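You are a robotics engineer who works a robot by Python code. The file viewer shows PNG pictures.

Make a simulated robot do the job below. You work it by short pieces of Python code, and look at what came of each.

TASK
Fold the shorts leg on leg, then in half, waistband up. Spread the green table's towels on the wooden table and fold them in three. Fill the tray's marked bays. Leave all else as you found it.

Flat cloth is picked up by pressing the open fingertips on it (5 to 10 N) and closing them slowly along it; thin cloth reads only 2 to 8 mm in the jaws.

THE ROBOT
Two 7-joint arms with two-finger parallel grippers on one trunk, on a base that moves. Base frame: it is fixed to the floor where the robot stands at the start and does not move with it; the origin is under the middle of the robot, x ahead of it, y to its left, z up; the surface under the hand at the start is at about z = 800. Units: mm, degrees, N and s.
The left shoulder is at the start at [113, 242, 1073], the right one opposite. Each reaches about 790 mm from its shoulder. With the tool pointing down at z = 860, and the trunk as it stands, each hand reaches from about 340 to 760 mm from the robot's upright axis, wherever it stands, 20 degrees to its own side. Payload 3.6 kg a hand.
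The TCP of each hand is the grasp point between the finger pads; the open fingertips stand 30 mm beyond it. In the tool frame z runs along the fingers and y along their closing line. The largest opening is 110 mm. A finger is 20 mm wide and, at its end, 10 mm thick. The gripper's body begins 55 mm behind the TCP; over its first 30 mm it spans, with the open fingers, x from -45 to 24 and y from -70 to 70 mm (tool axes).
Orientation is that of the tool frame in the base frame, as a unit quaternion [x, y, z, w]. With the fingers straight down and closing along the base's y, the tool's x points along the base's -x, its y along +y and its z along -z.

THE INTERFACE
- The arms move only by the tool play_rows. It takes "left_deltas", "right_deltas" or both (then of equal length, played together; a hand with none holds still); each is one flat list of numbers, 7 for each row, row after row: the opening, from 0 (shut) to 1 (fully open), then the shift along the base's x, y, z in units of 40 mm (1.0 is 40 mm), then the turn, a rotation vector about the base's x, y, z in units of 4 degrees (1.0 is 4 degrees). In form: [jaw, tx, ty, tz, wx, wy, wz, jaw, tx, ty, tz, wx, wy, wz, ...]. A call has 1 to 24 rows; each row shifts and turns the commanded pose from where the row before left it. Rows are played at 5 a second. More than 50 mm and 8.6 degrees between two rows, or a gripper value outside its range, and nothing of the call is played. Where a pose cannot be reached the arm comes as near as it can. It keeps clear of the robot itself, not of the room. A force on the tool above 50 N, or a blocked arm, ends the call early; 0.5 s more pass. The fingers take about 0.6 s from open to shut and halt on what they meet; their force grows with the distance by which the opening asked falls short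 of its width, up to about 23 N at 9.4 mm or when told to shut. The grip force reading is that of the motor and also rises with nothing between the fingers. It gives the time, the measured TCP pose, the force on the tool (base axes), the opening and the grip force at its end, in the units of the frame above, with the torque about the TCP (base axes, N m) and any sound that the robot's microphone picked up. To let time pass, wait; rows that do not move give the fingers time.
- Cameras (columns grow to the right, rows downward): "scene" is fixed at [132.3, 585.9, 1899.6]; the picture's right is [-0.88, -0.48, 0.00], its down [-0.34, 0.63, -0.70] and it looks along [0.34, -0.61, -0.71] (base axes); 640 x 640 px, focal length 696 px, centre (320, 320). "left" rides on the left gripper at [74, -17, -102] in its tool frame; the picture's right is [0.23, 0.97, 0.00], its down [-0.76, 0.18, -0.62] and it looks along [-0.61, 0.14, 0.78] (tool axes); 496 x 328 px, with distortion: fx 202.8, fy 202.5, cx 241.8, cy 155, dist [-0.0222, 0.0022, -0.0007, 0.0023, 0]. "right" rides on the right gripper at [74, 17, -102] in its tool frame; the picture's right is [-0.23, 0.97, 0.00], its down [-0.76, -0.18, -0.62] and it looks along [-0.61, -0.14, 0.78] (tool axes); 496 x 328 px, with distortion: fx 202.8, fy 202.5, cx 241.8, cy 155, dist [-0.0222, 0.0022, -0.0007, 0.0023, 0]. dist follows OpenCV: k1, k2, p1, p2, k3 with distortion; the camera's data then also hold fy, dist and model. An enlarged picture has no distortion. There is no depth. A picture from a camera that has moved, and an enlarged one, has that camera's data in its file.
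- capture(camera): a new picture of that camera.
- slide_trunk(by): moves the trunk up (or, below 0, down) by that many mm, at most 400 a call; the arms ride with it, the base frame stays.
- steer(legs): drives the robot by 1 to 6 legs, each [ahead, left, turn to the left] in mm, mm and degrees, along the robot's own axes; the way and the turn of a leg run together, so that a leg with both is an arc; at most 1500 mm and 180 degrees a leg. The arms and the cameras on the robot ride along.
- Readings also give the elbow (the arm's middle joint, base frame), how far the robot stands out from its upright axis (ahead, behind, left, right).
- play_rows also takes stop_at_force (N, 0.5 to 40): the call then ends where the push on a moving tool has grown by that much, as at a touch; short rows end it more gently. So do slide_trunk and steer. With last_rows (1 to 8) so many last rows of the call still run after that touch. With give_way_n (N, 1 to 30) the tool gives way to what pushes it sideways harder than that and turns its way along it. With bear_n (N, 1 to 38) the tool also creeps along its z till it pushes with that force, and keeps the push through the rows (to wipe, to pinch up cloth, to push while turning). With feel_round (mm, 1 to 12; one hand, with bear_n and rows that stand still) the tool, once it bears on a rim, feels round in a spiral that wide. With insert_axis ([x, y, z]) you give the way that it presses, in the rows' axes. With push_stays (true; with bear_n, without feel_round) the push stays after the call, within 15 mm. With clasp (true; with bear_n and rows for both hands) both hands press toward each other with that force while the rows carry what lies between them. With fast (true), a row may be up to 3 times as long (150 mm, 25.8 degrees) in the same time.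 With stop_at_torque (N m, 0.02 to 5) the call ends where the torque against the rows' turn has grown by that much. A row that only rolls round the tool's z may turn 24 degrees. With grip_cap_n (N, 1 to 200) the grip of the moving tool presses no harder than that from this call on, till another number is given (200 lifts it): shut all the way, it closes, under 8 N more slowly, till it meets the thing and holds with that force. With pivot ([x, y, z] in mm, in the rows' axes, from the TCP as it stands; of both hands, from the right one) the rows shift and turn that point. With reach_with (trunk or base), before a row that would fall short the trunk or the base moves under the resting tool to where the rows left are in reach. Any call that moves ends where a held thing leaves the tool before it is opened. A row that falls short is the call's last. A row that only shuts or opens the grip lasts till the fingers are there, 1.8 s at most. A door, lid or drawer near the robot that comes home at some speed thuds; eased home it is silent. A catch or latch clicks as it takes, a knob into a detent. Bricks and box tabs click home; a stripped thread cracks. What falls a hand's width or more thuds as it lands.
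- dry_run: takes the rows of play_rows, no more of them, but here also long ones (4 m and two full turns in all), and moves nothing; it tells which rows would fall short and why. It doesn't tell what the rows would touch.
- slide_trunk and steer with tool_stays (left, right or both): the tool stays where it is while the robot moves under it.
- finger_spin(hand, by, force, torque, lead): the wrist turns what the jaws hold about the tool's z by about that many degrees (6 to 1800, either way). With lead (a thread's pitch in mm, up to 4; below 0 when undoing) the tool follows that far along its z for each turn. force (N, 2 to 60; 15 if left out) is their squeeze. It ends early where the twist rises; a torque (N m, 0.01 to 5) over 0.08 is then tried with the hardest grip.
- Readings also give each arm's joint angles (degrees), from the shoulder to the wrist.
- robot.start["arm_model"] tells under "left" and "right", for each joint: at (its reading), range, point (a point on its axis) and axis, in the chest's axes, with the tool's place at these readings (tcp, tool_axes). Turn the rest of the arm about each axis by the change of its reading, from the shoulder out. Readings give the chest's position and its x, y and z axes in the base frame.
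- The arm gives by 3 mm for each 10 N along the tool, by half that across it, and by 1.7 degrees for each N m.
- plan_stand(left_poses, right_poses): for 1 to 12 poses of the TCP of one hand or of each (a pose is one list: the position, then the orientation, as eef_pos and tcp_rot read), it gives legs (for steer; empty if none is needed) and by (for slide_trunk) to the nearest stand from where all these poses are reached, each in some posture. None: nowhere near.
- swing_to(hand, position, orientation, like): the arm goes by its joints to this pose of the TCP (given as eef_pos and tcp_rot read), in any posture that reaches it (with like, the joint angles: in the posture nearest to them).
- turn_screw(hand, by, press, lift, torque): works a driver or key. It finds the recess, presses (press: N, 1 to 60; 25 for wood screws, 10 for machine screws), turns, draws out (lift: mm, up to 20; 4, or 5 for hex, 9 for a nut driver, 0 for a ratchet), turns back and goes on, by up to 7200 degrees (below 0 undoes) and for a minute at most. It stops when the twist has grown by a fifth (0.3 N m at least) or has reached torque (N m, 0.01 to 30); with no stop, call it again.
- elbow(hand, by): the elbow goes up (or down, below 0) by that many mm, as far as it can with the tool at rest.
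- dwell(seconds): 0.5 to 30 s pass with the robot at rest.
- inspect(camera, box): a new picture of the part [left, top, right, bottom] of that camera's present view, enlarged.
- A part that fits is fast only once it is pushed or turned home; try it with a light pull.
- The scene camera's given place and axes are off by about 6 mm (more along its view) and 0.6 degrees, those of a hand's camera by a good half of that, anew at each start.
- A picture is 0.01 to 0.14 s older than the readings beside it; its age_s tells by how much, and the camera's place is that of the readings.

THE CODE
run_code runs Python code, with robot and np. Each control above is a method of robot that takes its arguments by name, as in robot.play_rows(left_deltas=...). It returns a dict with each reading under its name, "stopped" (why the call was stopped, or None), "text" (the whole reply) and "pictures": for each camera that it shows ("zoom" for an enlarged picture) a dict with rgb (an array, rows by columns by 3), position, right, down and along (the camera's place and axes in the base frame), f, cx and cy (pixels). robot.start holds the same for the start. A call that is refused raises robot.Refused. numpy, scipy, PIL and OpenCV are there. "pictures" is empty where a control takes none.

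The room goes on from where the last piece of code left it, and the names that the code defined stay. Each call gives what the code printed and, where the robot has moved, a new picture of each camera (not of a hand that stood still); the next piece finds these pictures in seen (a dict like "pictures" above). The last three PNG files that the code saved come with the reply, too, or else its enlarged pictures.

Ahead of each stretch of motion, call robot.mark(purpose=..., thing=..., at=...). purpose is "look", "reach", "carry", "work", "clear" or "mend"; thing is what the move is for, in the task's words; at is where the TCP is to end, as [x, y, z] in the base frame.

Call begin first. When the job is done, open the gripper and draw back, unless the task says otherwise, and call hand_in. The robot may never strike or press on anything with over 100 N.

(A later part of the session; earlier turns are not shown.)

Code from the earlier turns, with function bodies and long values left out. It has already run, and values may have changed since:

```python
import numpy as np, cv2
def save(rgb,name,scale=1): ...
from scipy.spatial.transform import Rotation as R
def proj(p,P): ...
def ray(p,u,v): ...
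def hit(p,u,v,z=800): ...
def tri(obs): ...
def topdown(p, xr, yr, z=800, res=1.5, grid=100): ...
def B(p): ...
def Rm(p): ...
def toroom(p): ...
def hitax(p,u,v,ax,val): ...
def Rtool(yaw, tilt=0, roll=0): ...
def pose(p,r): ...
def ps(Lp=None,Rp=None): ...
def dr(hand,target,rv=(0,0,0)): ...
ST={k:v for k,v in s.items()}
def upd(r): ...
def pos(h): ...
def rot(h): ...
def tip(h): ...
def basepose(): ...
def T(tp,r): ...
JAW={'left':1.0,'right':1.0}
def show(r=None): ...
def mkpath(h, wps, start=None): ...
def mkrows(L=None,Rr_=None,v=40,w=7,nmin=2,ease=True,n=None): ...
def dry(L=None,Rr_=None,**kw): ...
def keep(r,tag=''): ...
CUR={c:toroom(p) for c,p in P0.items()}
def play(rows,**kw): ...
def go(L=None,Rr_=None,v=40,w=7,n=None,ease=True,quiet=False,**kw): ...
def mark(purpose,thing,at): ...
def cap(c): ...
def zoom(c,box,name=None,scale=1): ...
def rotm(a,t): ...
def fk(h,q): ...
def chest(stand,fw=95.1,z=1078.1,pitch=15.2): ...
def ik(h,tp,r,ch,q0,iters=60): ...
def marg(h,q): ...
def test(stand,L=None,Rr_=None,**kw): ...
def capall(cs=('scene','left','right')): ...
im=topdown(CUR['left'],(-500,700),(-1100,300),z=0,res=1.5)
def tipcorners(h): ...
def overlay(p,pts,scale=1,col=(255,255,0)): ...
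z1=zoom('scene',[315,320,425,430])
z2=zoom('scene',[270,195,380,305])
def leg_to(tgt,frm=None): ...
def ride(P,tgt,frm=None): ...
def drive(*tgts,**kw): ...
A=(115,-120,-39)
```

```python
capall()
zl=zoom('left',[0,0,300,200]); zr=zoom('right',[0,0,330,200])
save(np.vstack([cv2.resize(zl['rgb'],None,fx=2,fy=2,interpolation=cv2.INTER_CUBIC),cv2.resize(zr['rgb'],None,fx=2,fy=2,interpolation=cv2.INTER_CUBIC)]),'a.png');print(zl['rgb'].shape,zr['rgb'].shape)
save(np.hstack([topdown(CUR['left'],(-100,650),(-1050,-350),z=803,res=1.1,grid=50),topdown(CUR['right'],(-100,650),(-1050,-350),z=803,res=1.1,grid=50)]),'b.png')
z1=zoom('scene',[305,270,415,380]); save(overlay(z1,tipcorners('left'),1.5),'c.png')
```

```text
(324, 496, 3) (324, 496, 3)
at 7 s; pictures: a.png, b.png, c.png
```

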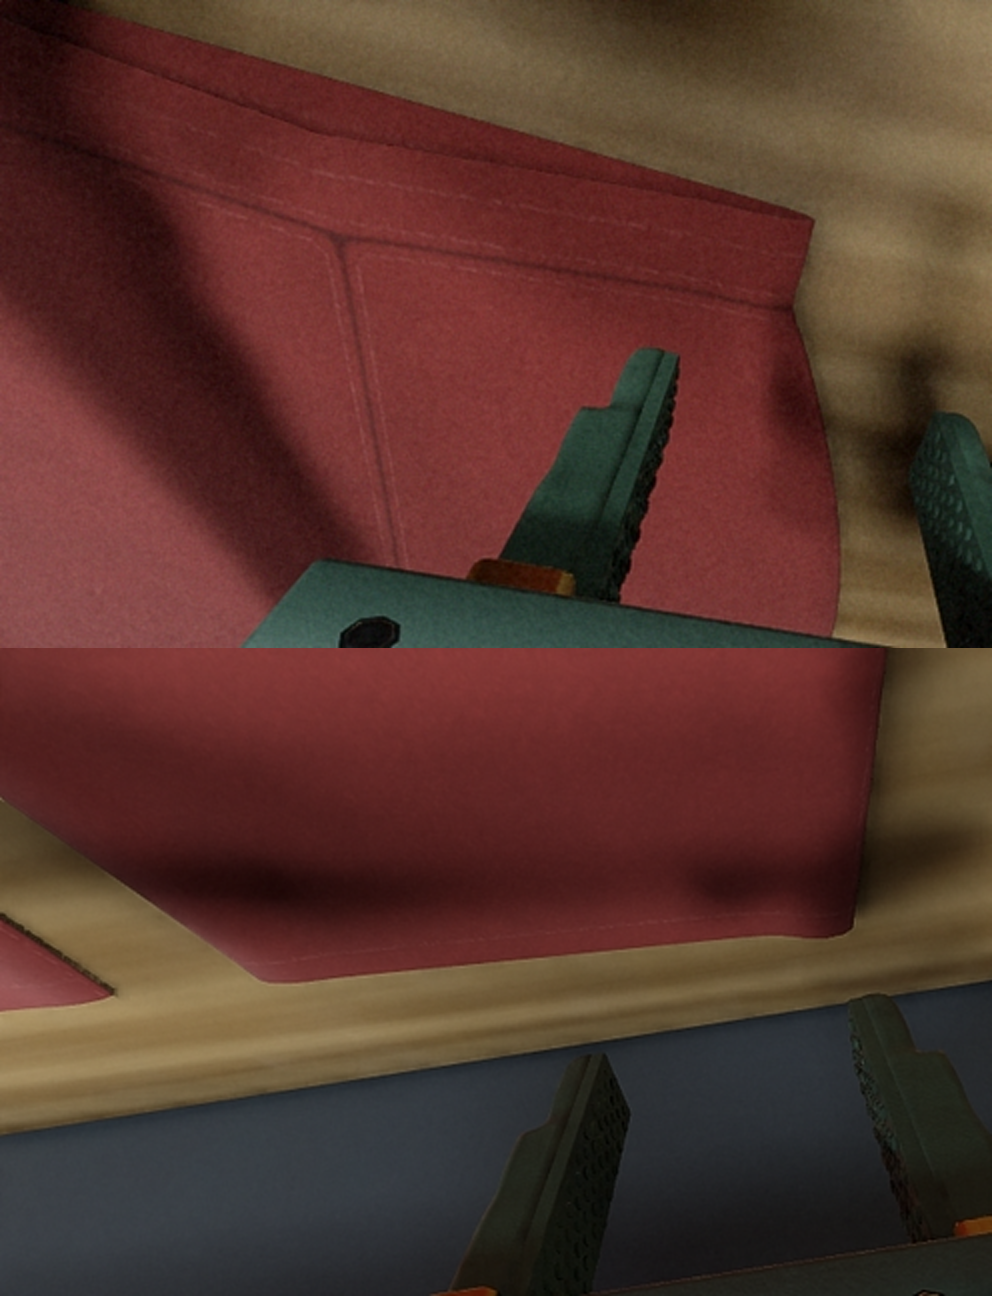

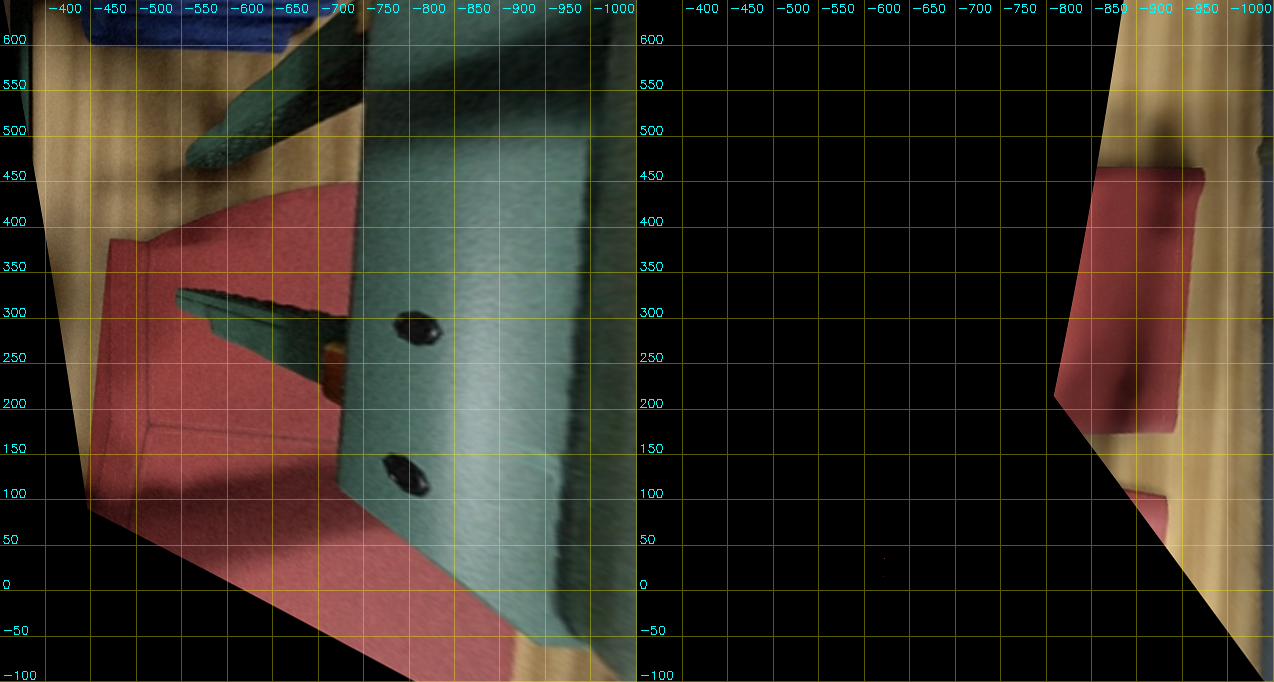

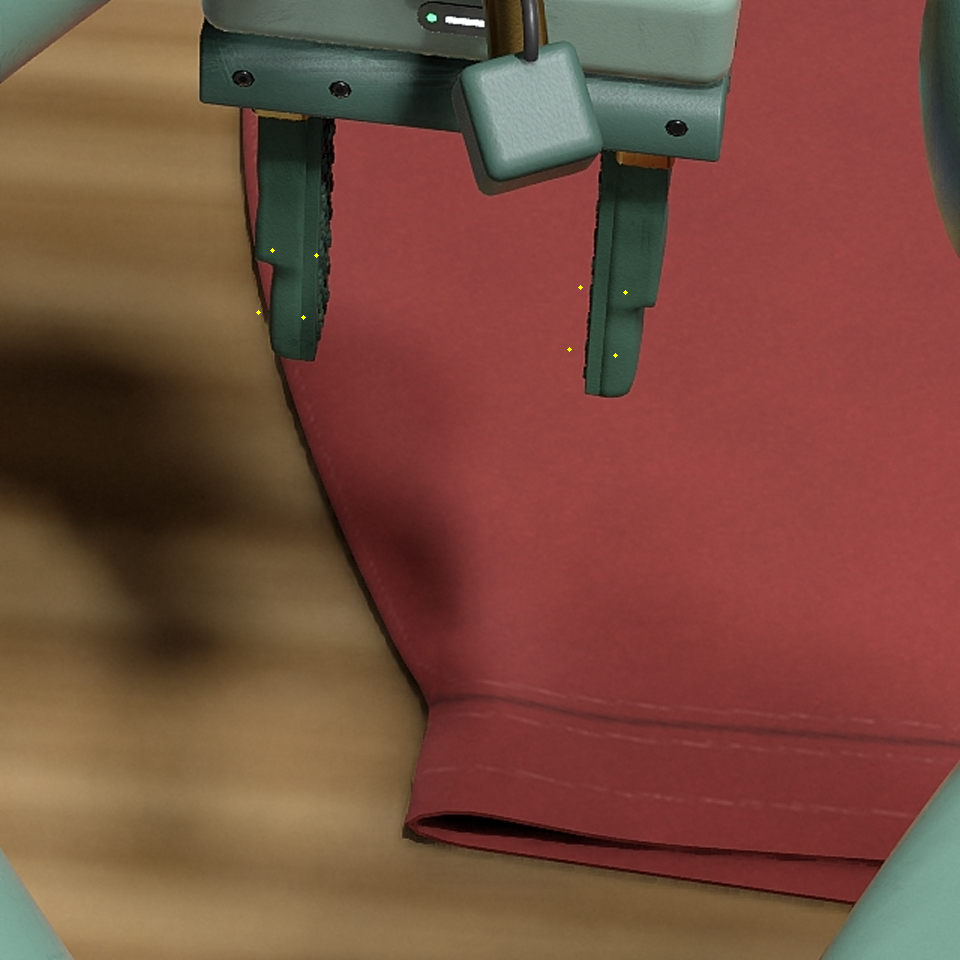

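```python
for tl in(30,35,40):
    dry([([367,-489,820],Rtool(-94,0),42)],[([445,-950,810],Rtool(-90,tl),42)])
for stand in[(60,-130,-85),(80,-140,-90),(60,-150,-90),(40,-130,-80)]:
    test(stand,([20,-455,810],Rtool(-96,0)),([-130,-895,815],Rtool(-100,33)))
print(hit(zl,813/2,218/2,805),hit(zl,793/2,307/2,805),hit(zl,342/2,239/2,805),hit(zl,385/2,568/2,805))
print(hit(zr,853/2,282/2,806),hit(zr,262/2,332/2,805),hit(zr,116/2,346/2,805),hit(zr,884/2,2/2,805))
```

```text
6 rows: right hand would fall short: row 6 (row 6: the arm is stretched; short by 11.0 mm and 0.0 degrees; the last pose is in reach with the trunk moved by -150.0 mm; with reach_with the robot looks for a place from which the rows are in reach)
6 rows: every row is in reach
6 rows: every row is in reach
(60, -130, -85) l err 0 m((18.0), 2) q[115, -5, -105, 114, 117, -85, 131] elb [ 285. -531. 1119.] | r err 0 m((30.0), 5) q[107, 31, -107, 71, -134, 68, -132] elb [-283. -557. 1071.]
(80, -140, -90) l err 0 m((19.0), 2) q[117, -4, -106, 117, 117, -82, 136] elb [ 272. -558. 1129.] | r err 0 m((33.0), 5) q[106, 26, -107, 68, -131, 67, -134] elb [-271. -547. 1070.]
(60, -150, -90) l err 0 m((21.0), 2) q[118, -2, -107, 122, 115, -81, 138] elb [ 264. -569. 1136.] | r err 0 m((31.0), 5) q[107, 24, -108, 71, -133, 68, -131] elb [-286. -559. 1073.]
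(40, -130, -80) l err 0 m((17.0), 2) q[114, -6, -104, 113, 118, -87, 127] elb [ 292. -511. 1112.] | r err 0 m((27.0), 5) q[107, 38, -108, 78, -137, 71, -128] elb [-300. -573. 1074.]
[ 387.97069445 -470.41421174  805.        ] [ 385.77300846 -510.5281928   805.        ] [ 186.34689379 -512.91768034  805.        ] [ 157.45385102 -720.84061553  805.        ]
[ 466.28186515 -969.55025861  806.        ] [ 177.03142302 -937.00455178  805.        ] [ 108.74915716 -930.20019179  805.        ] [ 465.95913909 -844.59232674  805.        ]
at 7 s; pictures: scene
```

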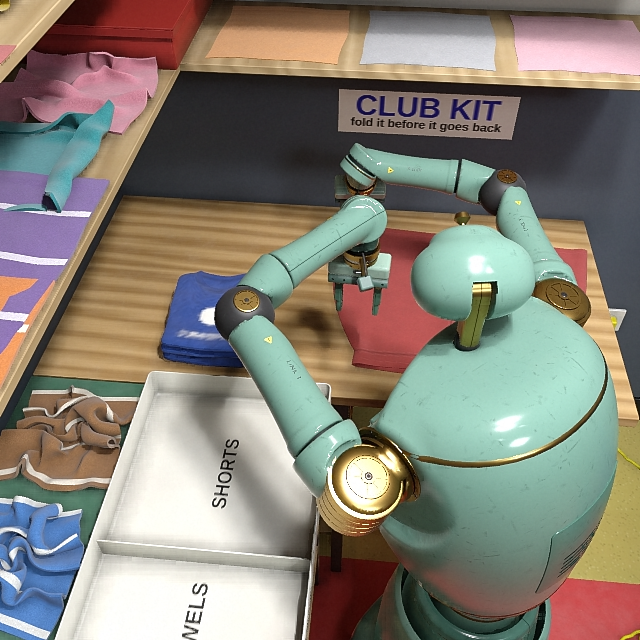

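```python
Lw=[([369,-489,820],Rtool(-93,0),42)];Rw=[([448,-946,824],Rtool(-90,38),42)]
if dry(Lw,Rw):
    mark('reach','shorts',T(*Rw[-1][:2])); go(Lw,Rw,v=32)
capall()
def handzoom(h,box=(150,50,340,176)):
    return zoom(h,box)
def pair(name='a.png',box=(150,50,340,176),sc=2):
    zs=[zoom(h,box) for h in('left','right')]
    save(np.vstack([cv2.resize(z['rgb'],None,fx=sc,fy=sc,interpolation=cv2.INTER_CUBIC) for z in zs]),name); return zs
zs=pair()
z1=zoom('scene',[315,300,415,400]); save(overlay(z1,tipcorners('left'),1.5),'c.png')
```

```text
6 rows: every row is in reach
  * left joints allow a turn about the tool's z of [270.0, -130.0]
  * right joints allow a turn about the tool's z of [310.0, -40.0]
left tip [ 369.1 -488.3  819.8] z [ 0.  0. -1.] y [ 1.   -0.05  0.  ] w 41.8 g 0.0 F [ 0.2 -0.2 -0.3] elb [ 541. -258. 1069.] q [105, -8, -96, 85, 122, -102, 71]
right tip [ 448.5 -945.3  824.3] z [-0.   -0.61 -0.79] y [ 1. -0. -0.] w 42.9 g 0.1 F [ 0.7 -2.   0.2] elb [ 216. -641. 1040.] q [99, 22, -95, 32, -144, 77, -131]
t 8.7 base [ 116.2 -123.5  -39.4] chest [ 185. -182. 1078.] out [810.0, 310.0, 300.0, 440.0] trunk [-191.0, 572.0]
at 9 s; pictures: scene, right, left, a.png, c.png
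```

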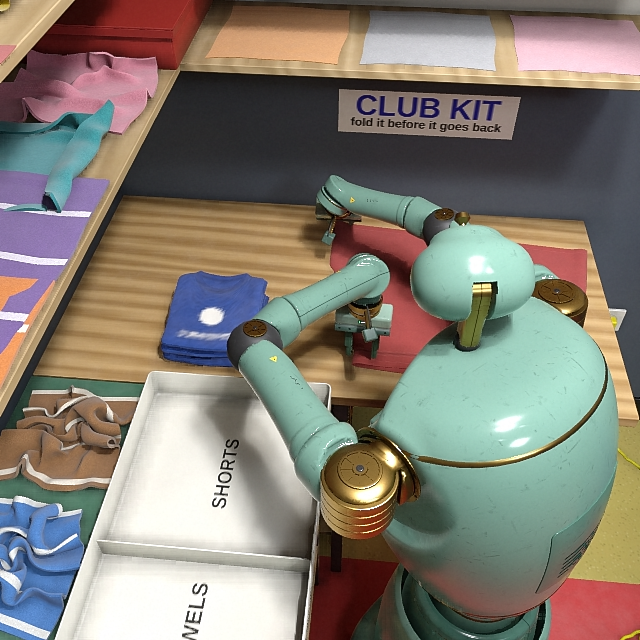

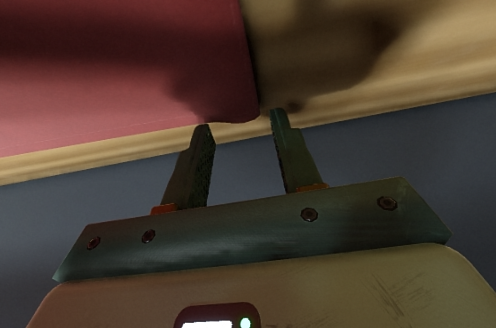

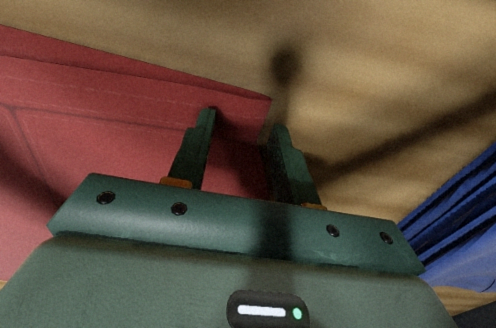

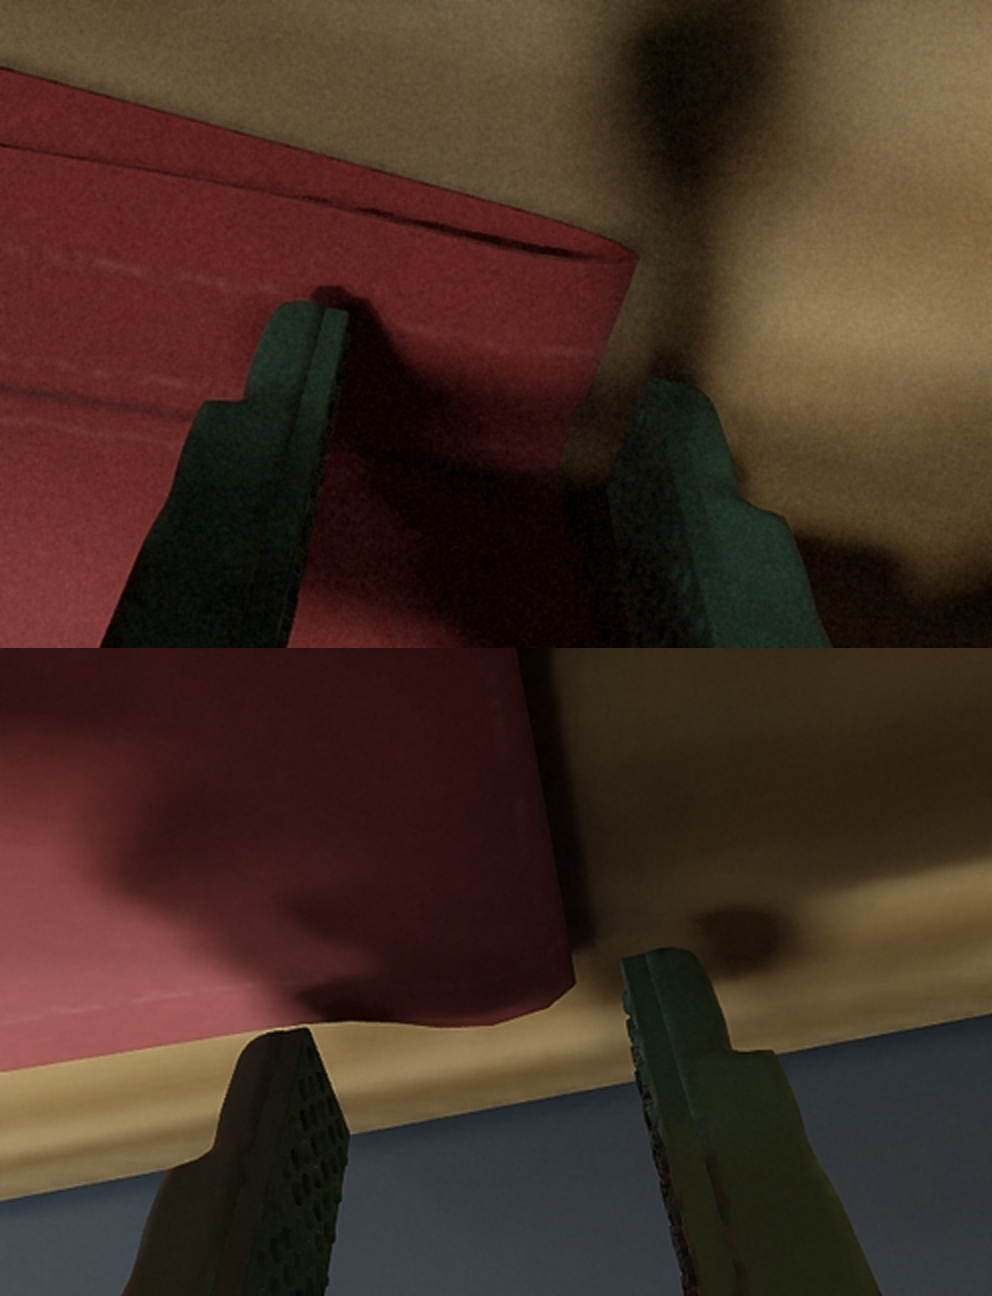

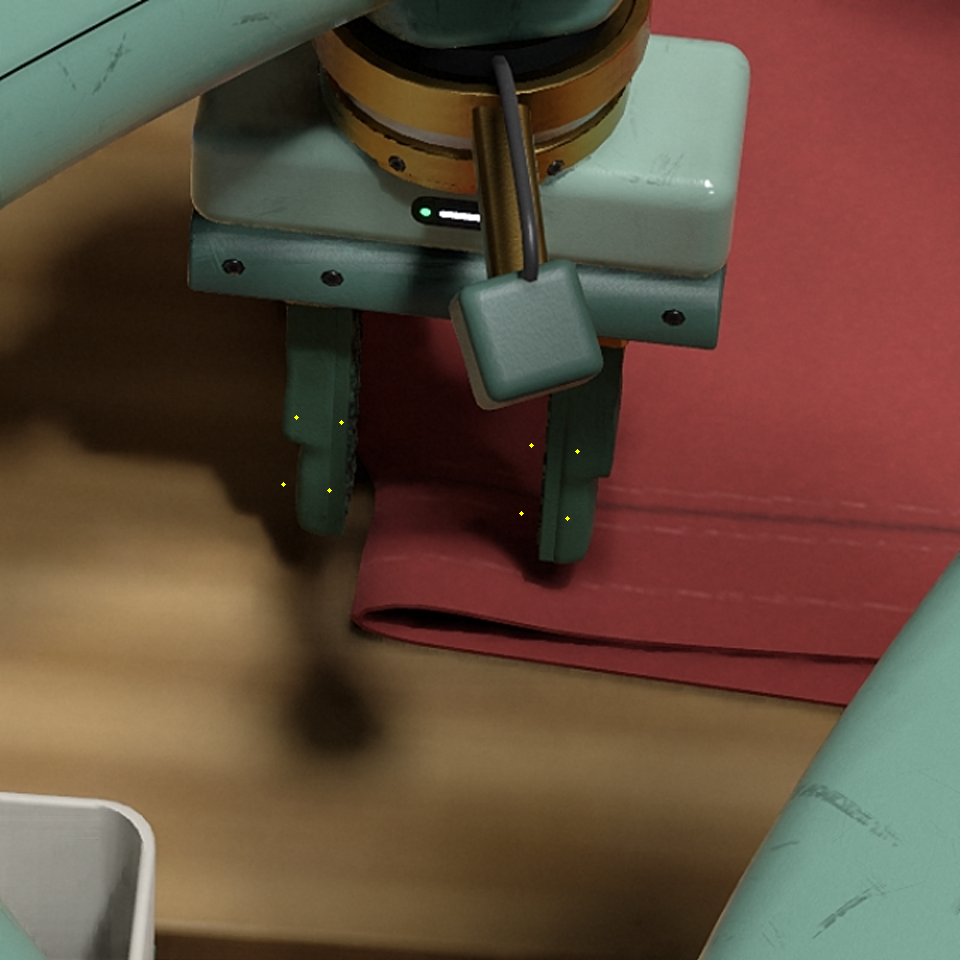

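```python
print(tri([(zr,853/2,282/2),(zs[1],576/2,337/2)]),tri([(zl,813/2,218/2),(zs[0],637/2,259/2)]))
print(hit(zs[1],150/2,401/2,805),hit(zs[1],330/2,373/2,805))
def bear(hands,N=6,n=4,shift=None):
    rows={h:np.array([[JAW[h],0,0,0,0,0,0]]*n,float) for h in hands}
    r=play(rows,bear_n=N); return r
mark('reach','shorts',T([446,-945,808],rot('right')))
go([([367,-488,810],None,None)],[([445,-943,815],None,None)],n=2,quiet=True)
r=bear(['left','right'],6,5); show(r)
zs=pair()
```

```text
(array([ 462.9306368 , -957.25558072,  815.7859892 ]), [array([-0.5, -0.3]), array([1.6, 0.8])]) (array([ 387.29602551, -467.82627758,  815.45990752]), [array([ 0. , -0.1]), array([-0., -0.])])
[ 384.66654479 -969.71040604  805.        ] [ 417.5762798  -973.79481832  805.        ]
  * left_mean force [0.55, -0.09, 1.68]
  * right_mean force [0.99, -0.73, 2.84]
  * left joints allow a turn about the tool's z of [270.0, -130.0]
  * right joints allow a turn about the tool's z of [300.0, -40.0]
left tip [ 367.  -488.2  804.3] z [-0. -0. -1.] y [ 1.   -0.05 -0.  ] w 41.6 g 0.0 F [0.8 0.1 5.1] elb [ 540. -258. 1058.] q [103, -9, -97, 84, 120, -100, 71]
right tip [ 444.5 -946.7  812.5] z [-0.   -0.62 -0.79] y [ 1. -0. -0.] w 41.9 g 0.2 F [ 0.9 -0.5  4.2] elb [ 217. -640. 1033.] q [98, 22, -95, 31, -144, 75, -130]
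t 11.0 base [ 116.3 -123.4  -39.4] chest [ 185. -181. 1078.] out [810.0, 310.0, 300.0, 450.0] trunk [-191.0, 572.0]
at 11 s; pictures: scene, right, left, a.png
```

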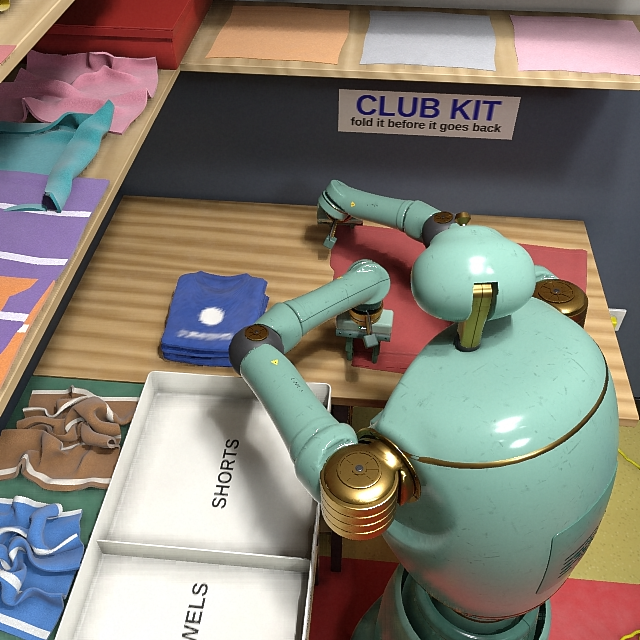

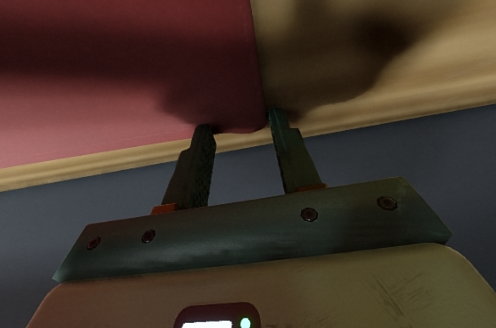

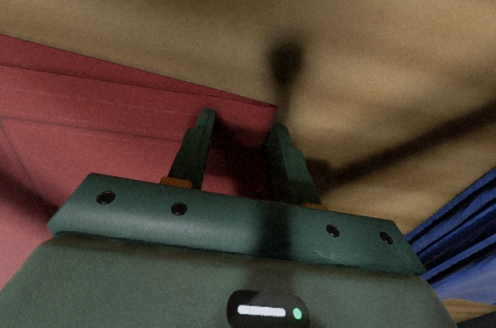

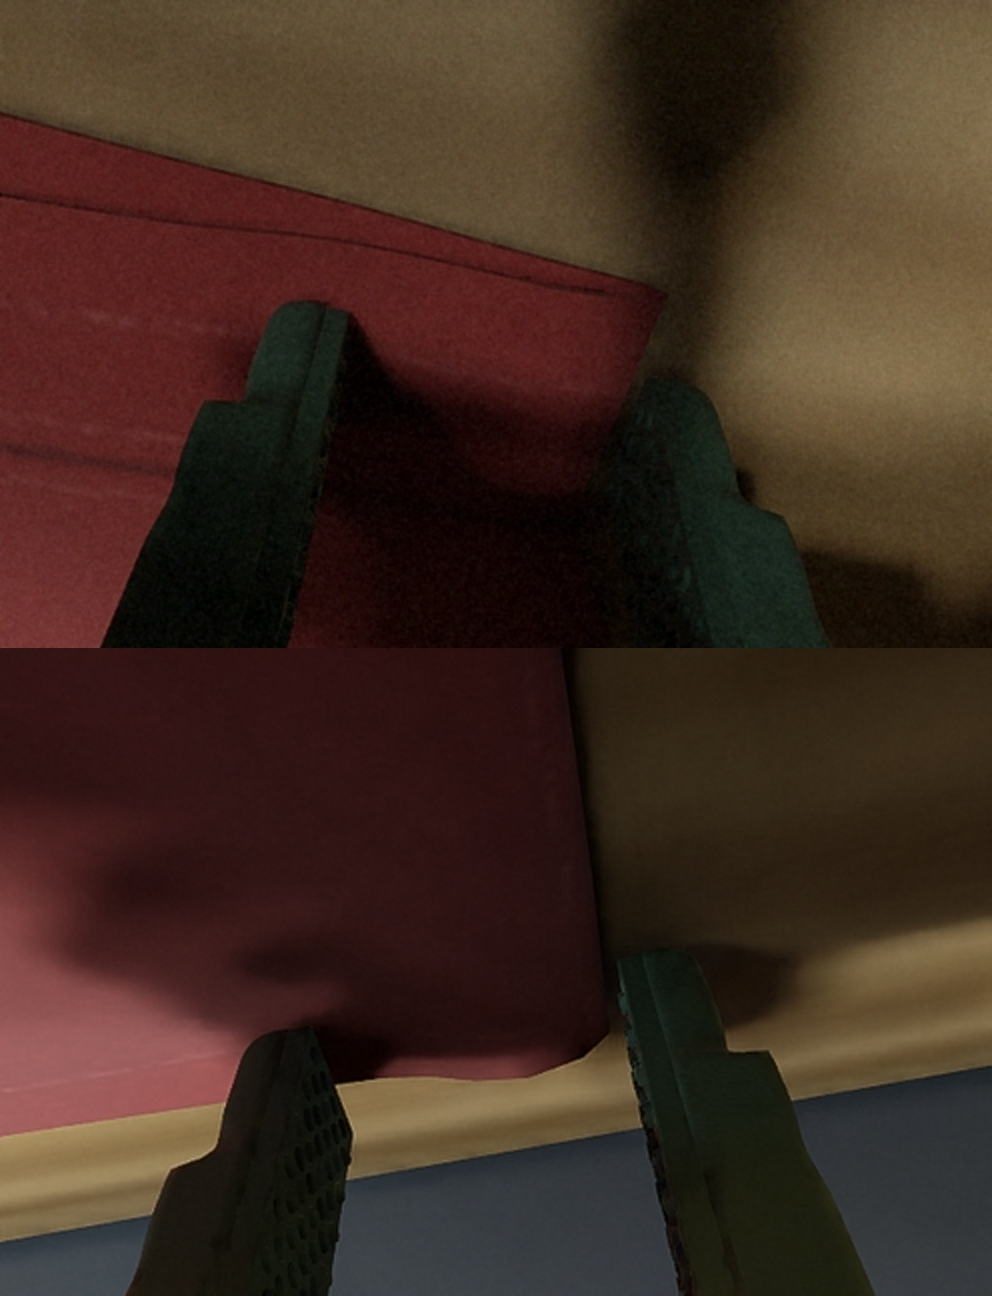

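```python
def pinch(shifts,N=6,n=7,endw=4):
    rows={}
    for h,sv in shifts.items():
        w0=JAW[h]*110; ws=np.linspace(w0,endw,n+1)[1:]
        a=[[w/110]+list(B(np.array(sv,float))/n/40)+[0,0,0] for w in ws]+[[0,0,0,0,0,0,0]]*2
        rows[h]=np.array(a)
    return play(rows,bear_n=N)
mark('work','shorts',pos('right')+[-17,0,0])
r=pinch({'left':[-17,1,0],'right':[-17,0,0]}); show(r)
zs=pair()
zoom('scene',[315,300,415,400],'c.png')
```

```text
* left_mean force [2.72, -1.1, 6.36]
  * right_mean force [1.73, 0.59, 8.16]
  * left joints allow a turn about the tool's z of [270.0, -120.0]
  * right joints allow a turn about the tool's z of [300.0, -50.0]
left tip [ 350.1 -487.4  804.8] z [ 0.   -0.01 -1.  ] y [ 1.   -0.05  0.  ] w 6.6 g 6.0 F [ 2.2 -1.2  6. ] elb [ 532. -265. 1060.] q [103, -10, -97, 85, 119, -100, 73]
right tip [ 429.1 -946.4  813.2] z [ 0.   -0.62 -0.78] y [1. 0. 0.] w 6.2 g 6.5 F [ 2.4 -1.1  7.3] elb [ 188. -658. 1037.] q [99, 29, -97, 42, -146, 77, -126]
t 18.0 base [ 116.2 -123.5  -39.4] chest [ 185. -181. 1078.] out [790.0, 310.0, 300.0, 450.0] trunk [-191.0, 572.0]
at 18 s; pictures: scene, right, left, a.png, c.png
```

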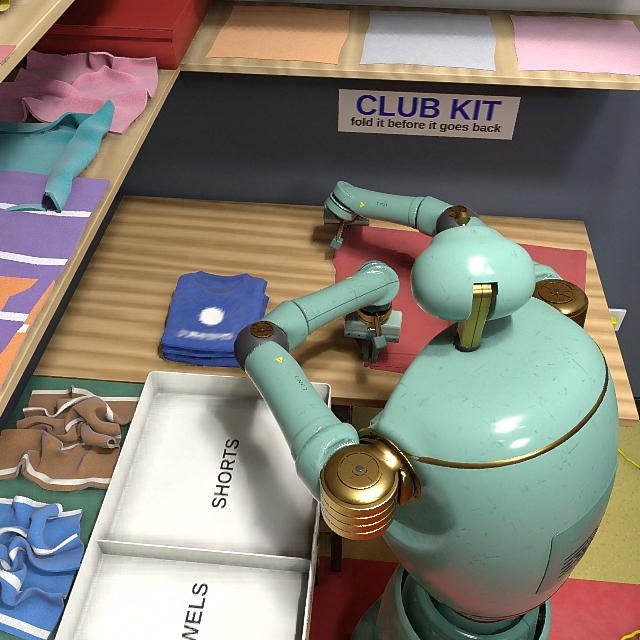

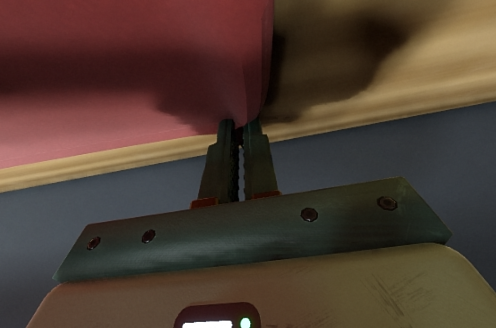

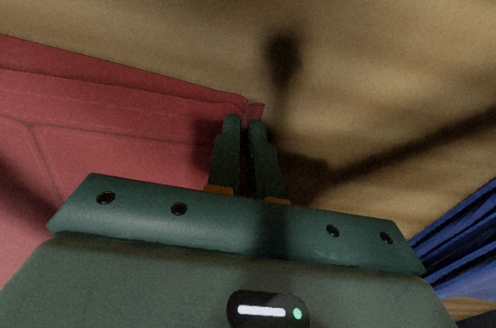

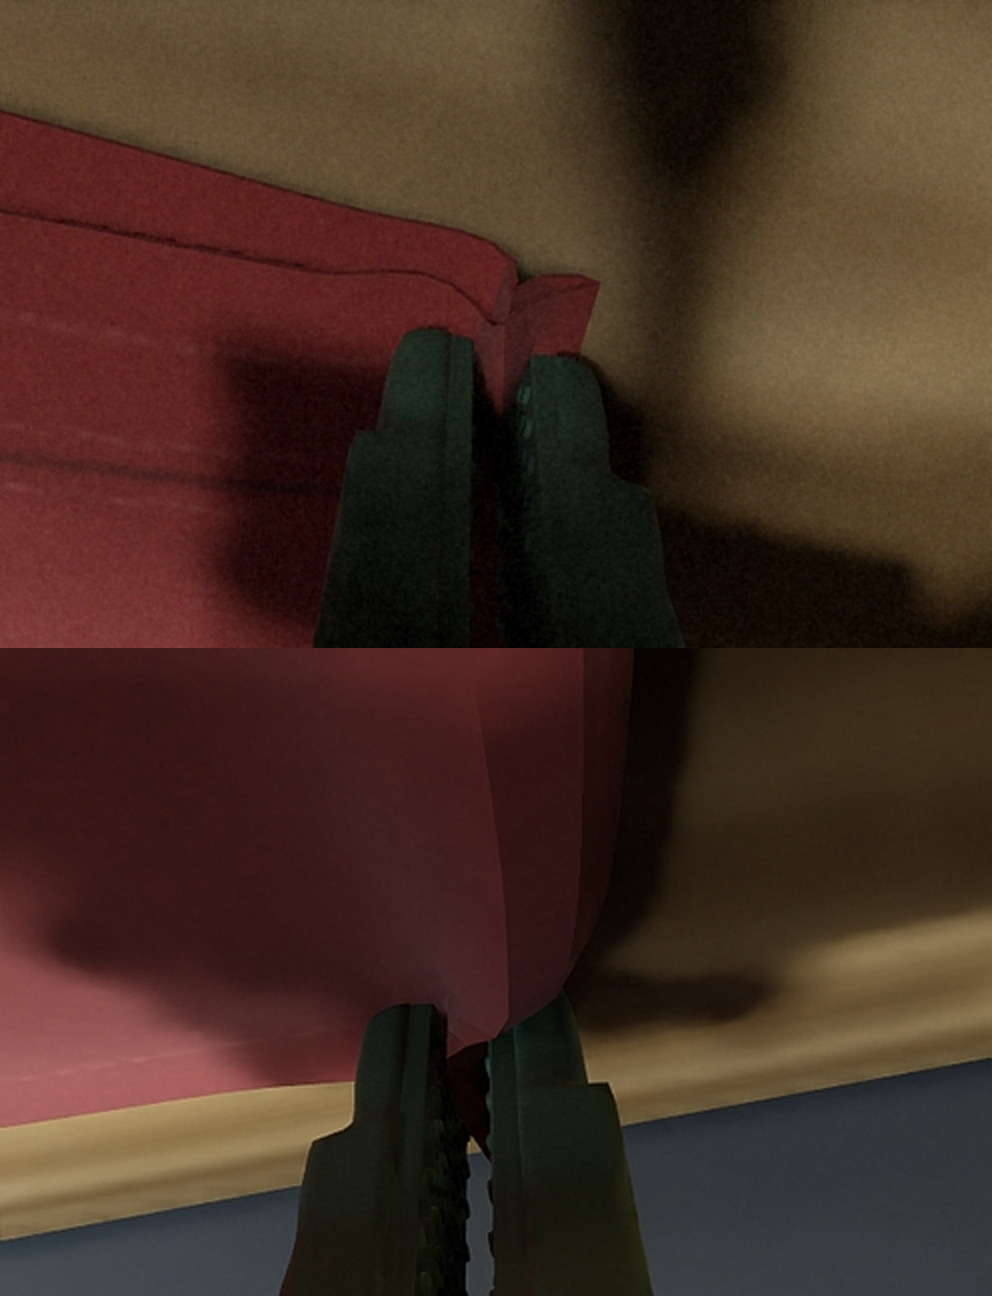

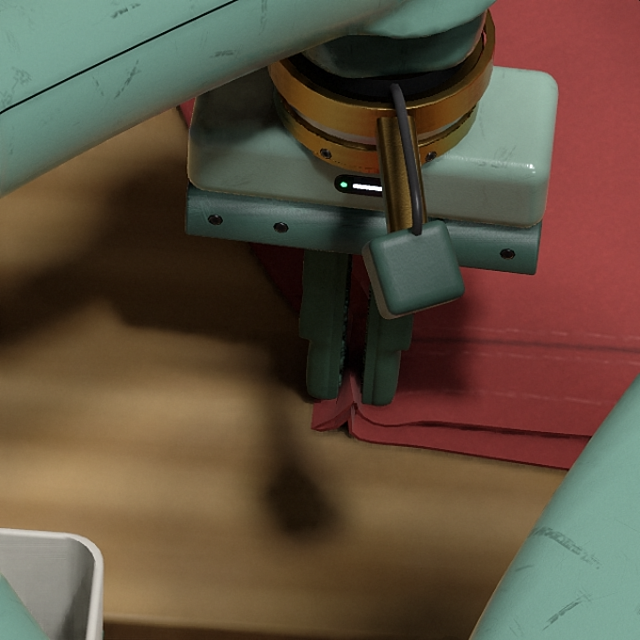

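```python
W0=np.array([350,-487,805.]);W1=np.array([36,-458,818.]);H0=np.array([429,-946,813.]);H1=np.array([-124,-893,821.])
def arc(P0,P1,s,hf):
    w=np.linalg.norm((P1-P0)[:2])/2
    return P0+(P1-P0)*s+[0,0,hf*w]
print(Rtool(-93,0,20).apply([0,0,1]).round(2))
Acur=tuple(basepose().round())
for sfrac,hf in[(0.3,0.62),(0.38,0.68)]:
    Wp=arc(W0,W1,sfrac,hf);Hp=arc(H0,H1,sfrac,hf);print(Wp.round(),Hp.round())
    for stand in[Acur,(100,-140,-70),(80,-140,-80),(110,-150,-80)]:
        test(stand,(Wp,Rtool(-93,0,-22)),(Hp,Rtool(-80,42)))
for stand in[(100,-140,-70),(80,-140,-80),(110,-150,-80)]:
    test(stand,(W1,Rtool(-97,0,0)),(H1,Rtool(-98,38)))
```

```text
[ 0.34 -0.02 -0.94]
[ 256. -478.  907.] [ 263. -930.  988.]
(np.float64(116.0), np.float64(-123.0), np.float64(-39.0)) l err 0 m((11.0), 2) q[104, -12, -82, 86, 134, -99, 75] elb [ 529. -268. 1070.] | r err 0 m((18.0), 5) q[131, 70, -109, 95, -146, 92, -140] elb [ -31. -680. 1123.]
(100, -140, -70) l err 0 m((17.0), 4) q[108, 35, -86, 127, 129, -87, 94] elb [ 603. -368. 1090.] | r err 0 m((31.0), 7) q[121, 8, -107, 52, -126, 75, -141] elb [-1.000e+00 -6.210e+02  1.148e+03]
(80, -140, -80) l err 0 m((7.0), 4) q[110, 54, -87, 137, 130, -86, 94] elb [ 605. -372. 1093.] | r err 29 m((2.0), 2) q[113, -21, -104, 7, -114, 70, -163] elb [  46. -545. 1107.]
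(110, -150, -80) l err 0 m((5.0), 4) q[111, 48, -87, 139, 127, -83, 101] elb [ 617. -408. 1097.] | r err 0 m((10.0), 2) q[116, -13, -102, 26, -121, 72, -155] elb [  39. -576. 1125.]
[ 231. -476.  917.] [ 219. -926. 1005.]
(np.float64(116.0), np.float64(-123.0), np.float64(-39.0)) l err 0 m((8.0), 2) q[106, -15, -82, 86, 135, -98, 78] elb [ 515. -277. 1080.] | r err 0 m((15.0), 5) q[133, 78, -106, 99, -149, 97, -147] elb [ -68. -669. 1111.]
(100, -140, -70) l err 0 m((18.0), 4) q[110, 30, -85, 126, 129, -86, 98] elb [ 586. -386. 1100.] | r err 0 m((32.0), 7) q[124, 18, -107, 64, -127, 77, -140] elb [ -52. -627. 1165.]
(80, -140, -80) l err 0 m((7.0), 4) q[112, 49, -86, 137, 130, -85, 99] elb [ 589. -395. 1102.] | r err 0 m((12.0), 2) q[118, -11, -102, 28, -120, 74, -157] elb [-1.000e+00 -5.690e+02  1.135e+03]
(110, -150, -80) l err 0 m((6.0), 4) q[113, 43, -87, 138, 127, -83, 106] elb [ 598. -430. 1108.] | r err 0 m((23.0), 2) q[121, 0, -104, 48, -122, 74, -147] elb [ -29. -596. 1153.]
(100, -140, -70) l err 12 m((2.0), 2) q[104, -21, -96, 97, 120, -103, 124] elb [ 332. -475. 1063.] | r err 0 m((16.0), 5) q[107, 68, -106, 98, -148, 70, -125] elb [-301. -559. 1069.]
(80, -140, -80) l err 0 m((13.0), 2) q[113, -10, -101, 110, 120, -90, 128] elb [ 310. -520. 1109.] | r err 0 m((20.0), 5) q[109, 46, -110, 88, -144, 67, -123] elb [-300. -562. 1079.]
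(110, -150, -80) l err 0 m((8.0), 2) q[112, -15, -100, 106, 120, -91, 130] elb [ 310. -526. 1103.] | r err 0 m((19.0), 5) q[108, 52, -109, 91, -145, 67, -124] elb [-295. -556. 1076.]
at 18 s; pictures: none, as the robot has not moved
```

```python
Lw=[(arc(W0,W1,0.04,0.14),Rtool(-93,0,-4),0),(arc(W0,W1,0.2,0.47),Rtool(-93,0,-14),0),(arc(W0,W1,0.4,0.70),Rtool(-93,0,-20),0)]
Rw=[(arc(H0,H1,0.04,0.14),Rtool(-89,38),0),(arc(H0,H1,0.2,0.47),Rtool(-86,40),0),(arc(H0,H1,0.4,0.68),Rtool(-82,42),0)]
if dry(Lw,Rw,v=28):
    mark('work','shorts',T(*Rw[-1][:2])); go(Lw,Rw,v=28)
zoom('scene',[280,130,600,450],'c.png')
```

```text
13 rows: every row is in reach
  * left joints allow a turn about the tool's z of [270.0, -120.0]
  * right joints allow a turn about the tool's z of [330.0, -30.0]
left tip [ 224.3 -475.8  917.4] z [-0.34  0.02 -0.94] y [ 0.94 -0.05 -0.34] w 6.1 g 4.7 F [ 0.5 -1.1 -0.4] elb [ 506. -280. 1098.] q [110, -16, -84, 86, 136, -96, 77]
right tip [ 207.1 -926.3 1000.2] z [ 0.09 -0.65 -0.75] y [ 0.99  0.13 -0.  ] w 3.0 g 23.4 F [ 1.1 -1.5 -0.6] elb [ -73. -668. 1112.] q [133, 77, -106, 99, -149, 98, -146]
t 21.0 base [ 116.2 -123.5  -39.4] chest [ 185. -183. 1078.] out [600.0, 310.0, 310.0, 600.0] trunk [-191.0, 572.0]
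at 21 s; pictures: scene, right, left, c.png
```

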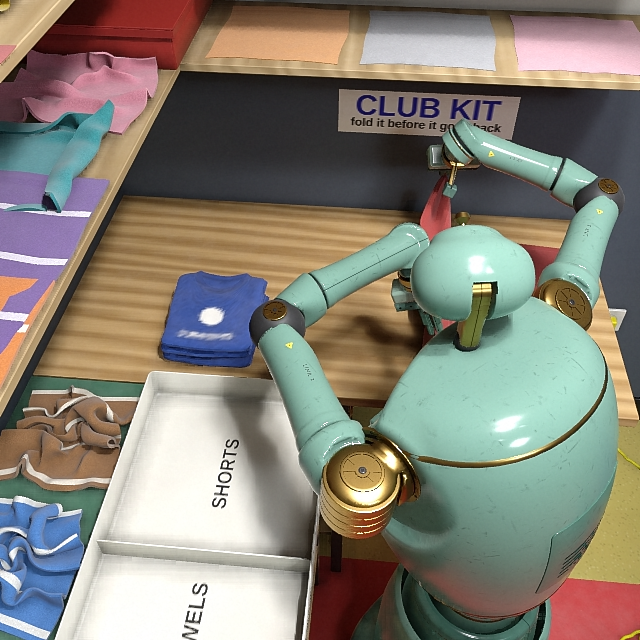

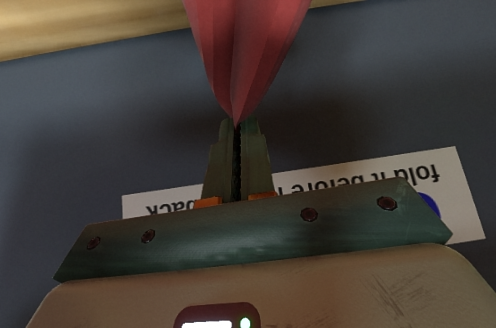

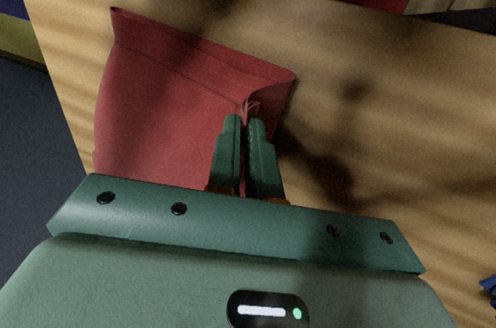

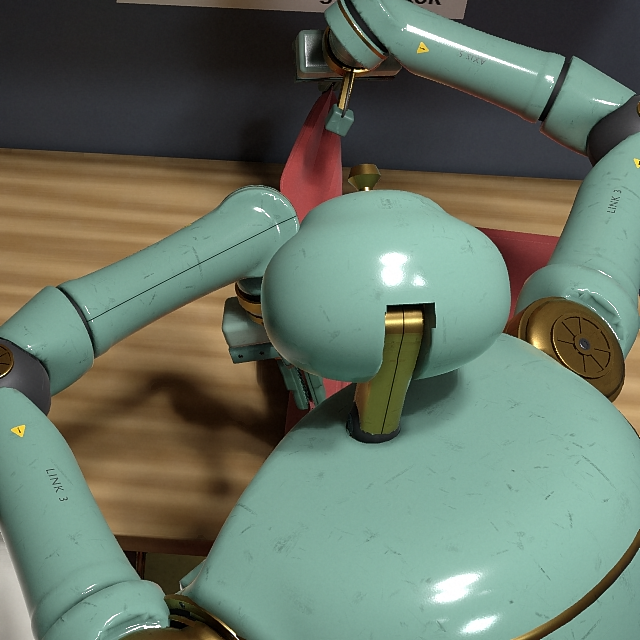

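```python
capall()
print('waistR',hit(CUR['left'],111.5,7,812),hit(CUR['left'],115,38,808))
mark('work','shorts',pos('right'))
drive((85,-135,-80),tool_stays='both')
capall()
save(np.hstack([topdown(CUR['left'],(-250,500),(-1050,-350),z=808,res=1.1,grid=50),topdown(CUR['scene'],(-250,500),(-1050,-350),z=808,res=1.1,grid=50)]),'b.png')
```

```text
waistR [   3.35090683 -436.37551672  812.        ] [  -3.23251535 -472.53322012  808.        ]
left tip [ 218.3 -478.2  918.2] z [-0.34  0.03 -0.94] y [ 0.94 -0.07 -0.35] w 6.1 g 5.1 F [-0.  -0.6 -0.6] elb [ 573. -411. 1106.] q [113, 46, -86, 135, 131, -87, 102]
right tip [ 191.8 -929.  1001.1] z [ 0.08 -0.66 -0.74] y [ 0.99  0.12 -0.  ] w 3.0 g 23.4 F [ 0.3 -0.2 -2.3] elb [  -9. -563. 1126.] q [116, -11, -94, 26, -129, 76, -158]
t 28.0 base [  81.5 -132.4  -81.1] chest [  96. -228. 1077.] out [810.0, 310.0, 510.0, 300.0] trunk [-191.0, 572.0]
at 28 s; pictures: scene, right, left, b.png
```

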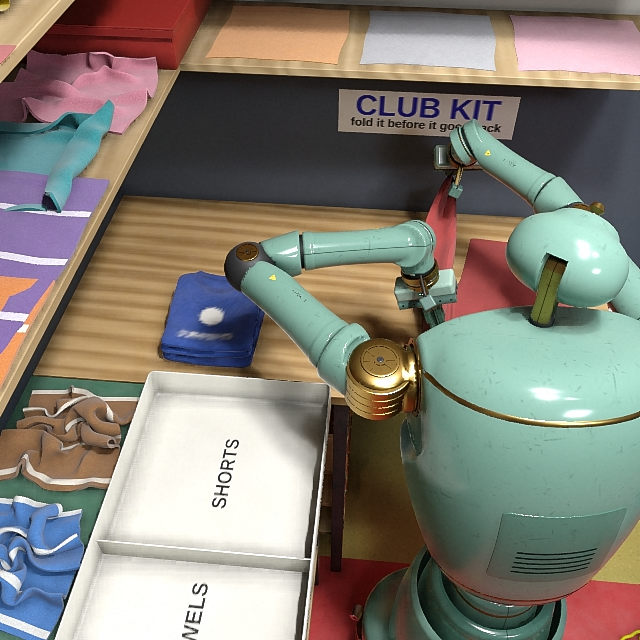

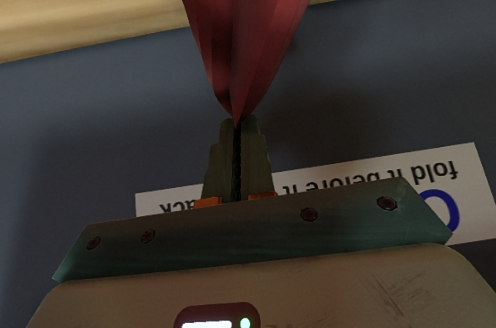

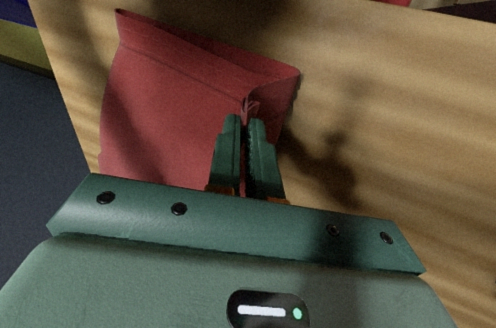

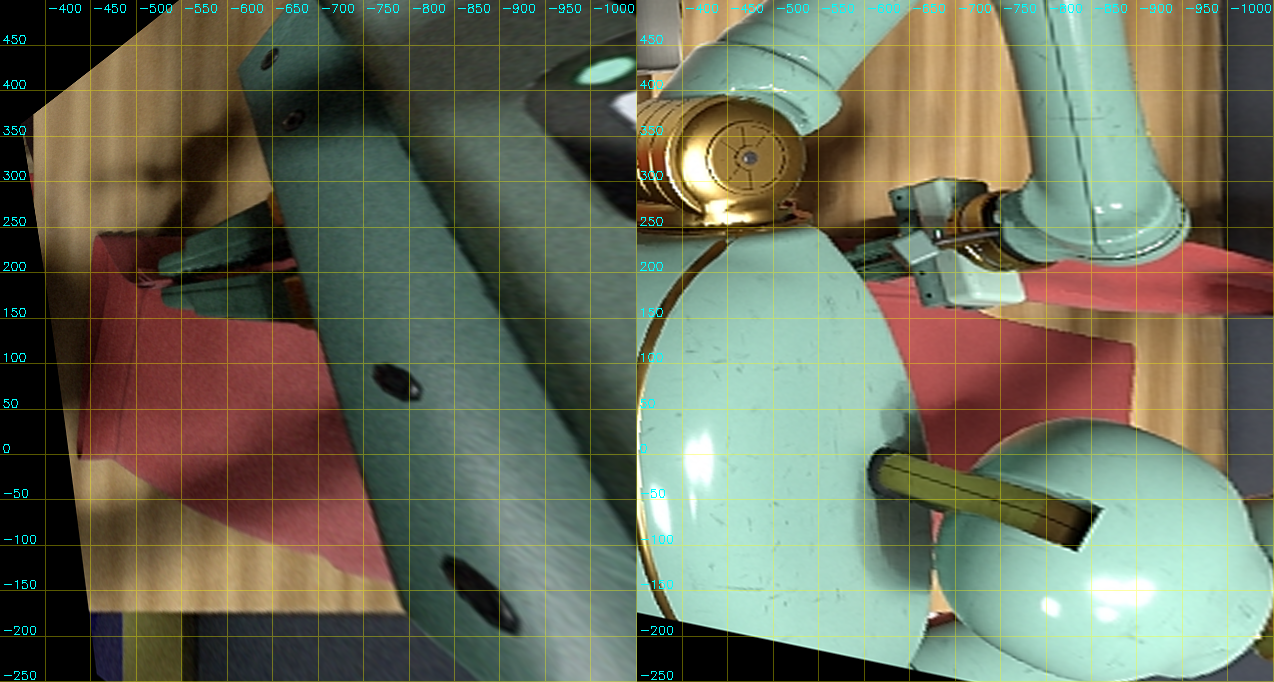

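```python
W1=np.array([40,-461,818.]);H1=np.array([-113,-892,822.])
Lw=[(arc(W0,W1,0.58,0.68),Rtool(-95,0,-12),0),(arc(W0,W1,0.78,0.47),Rtool(-96,0,-3),0),(arc(W0,W1,0.94,0.17),Rtool(-97,0,4),0)]
Rw=[(arc(H0,H1,0.58,0.64),Rtool(-90,41),0),(arc(H0,H1,0.78,0.44),Rtool(-96,38),0),(arc(H0,H1,0.94,0.14),Rtool(-100,36),0)]
if dry(Lw,Rw,v=28):
    mark('work','shorts',T(*Rw[-1][:2])); go(Lw,Rw,v=28)
capall()
save(np.hstack([topdown(CUR['left'],(-250,300),(-1000,-380),z=810,res=1,grid=50),topdown(CUR['right'],(-250,300),(-1000,-380),z=810,res=1,grid=50)]),'b.png')
zs=pair(box=(100,0,400,200))
```

```text
14 rows: left hand would fall short: row 11, 12, 13, 14 (row 11: the arm would meet the robot's body; short by 5.0 mm and 0.0 degrees; the last pose is in reach with the trunk moved by 50.0 mm; with reach_with the robot looks for a place from which the rows are in reach)
at 29 s; pictures: scene, b.png, a.png
```

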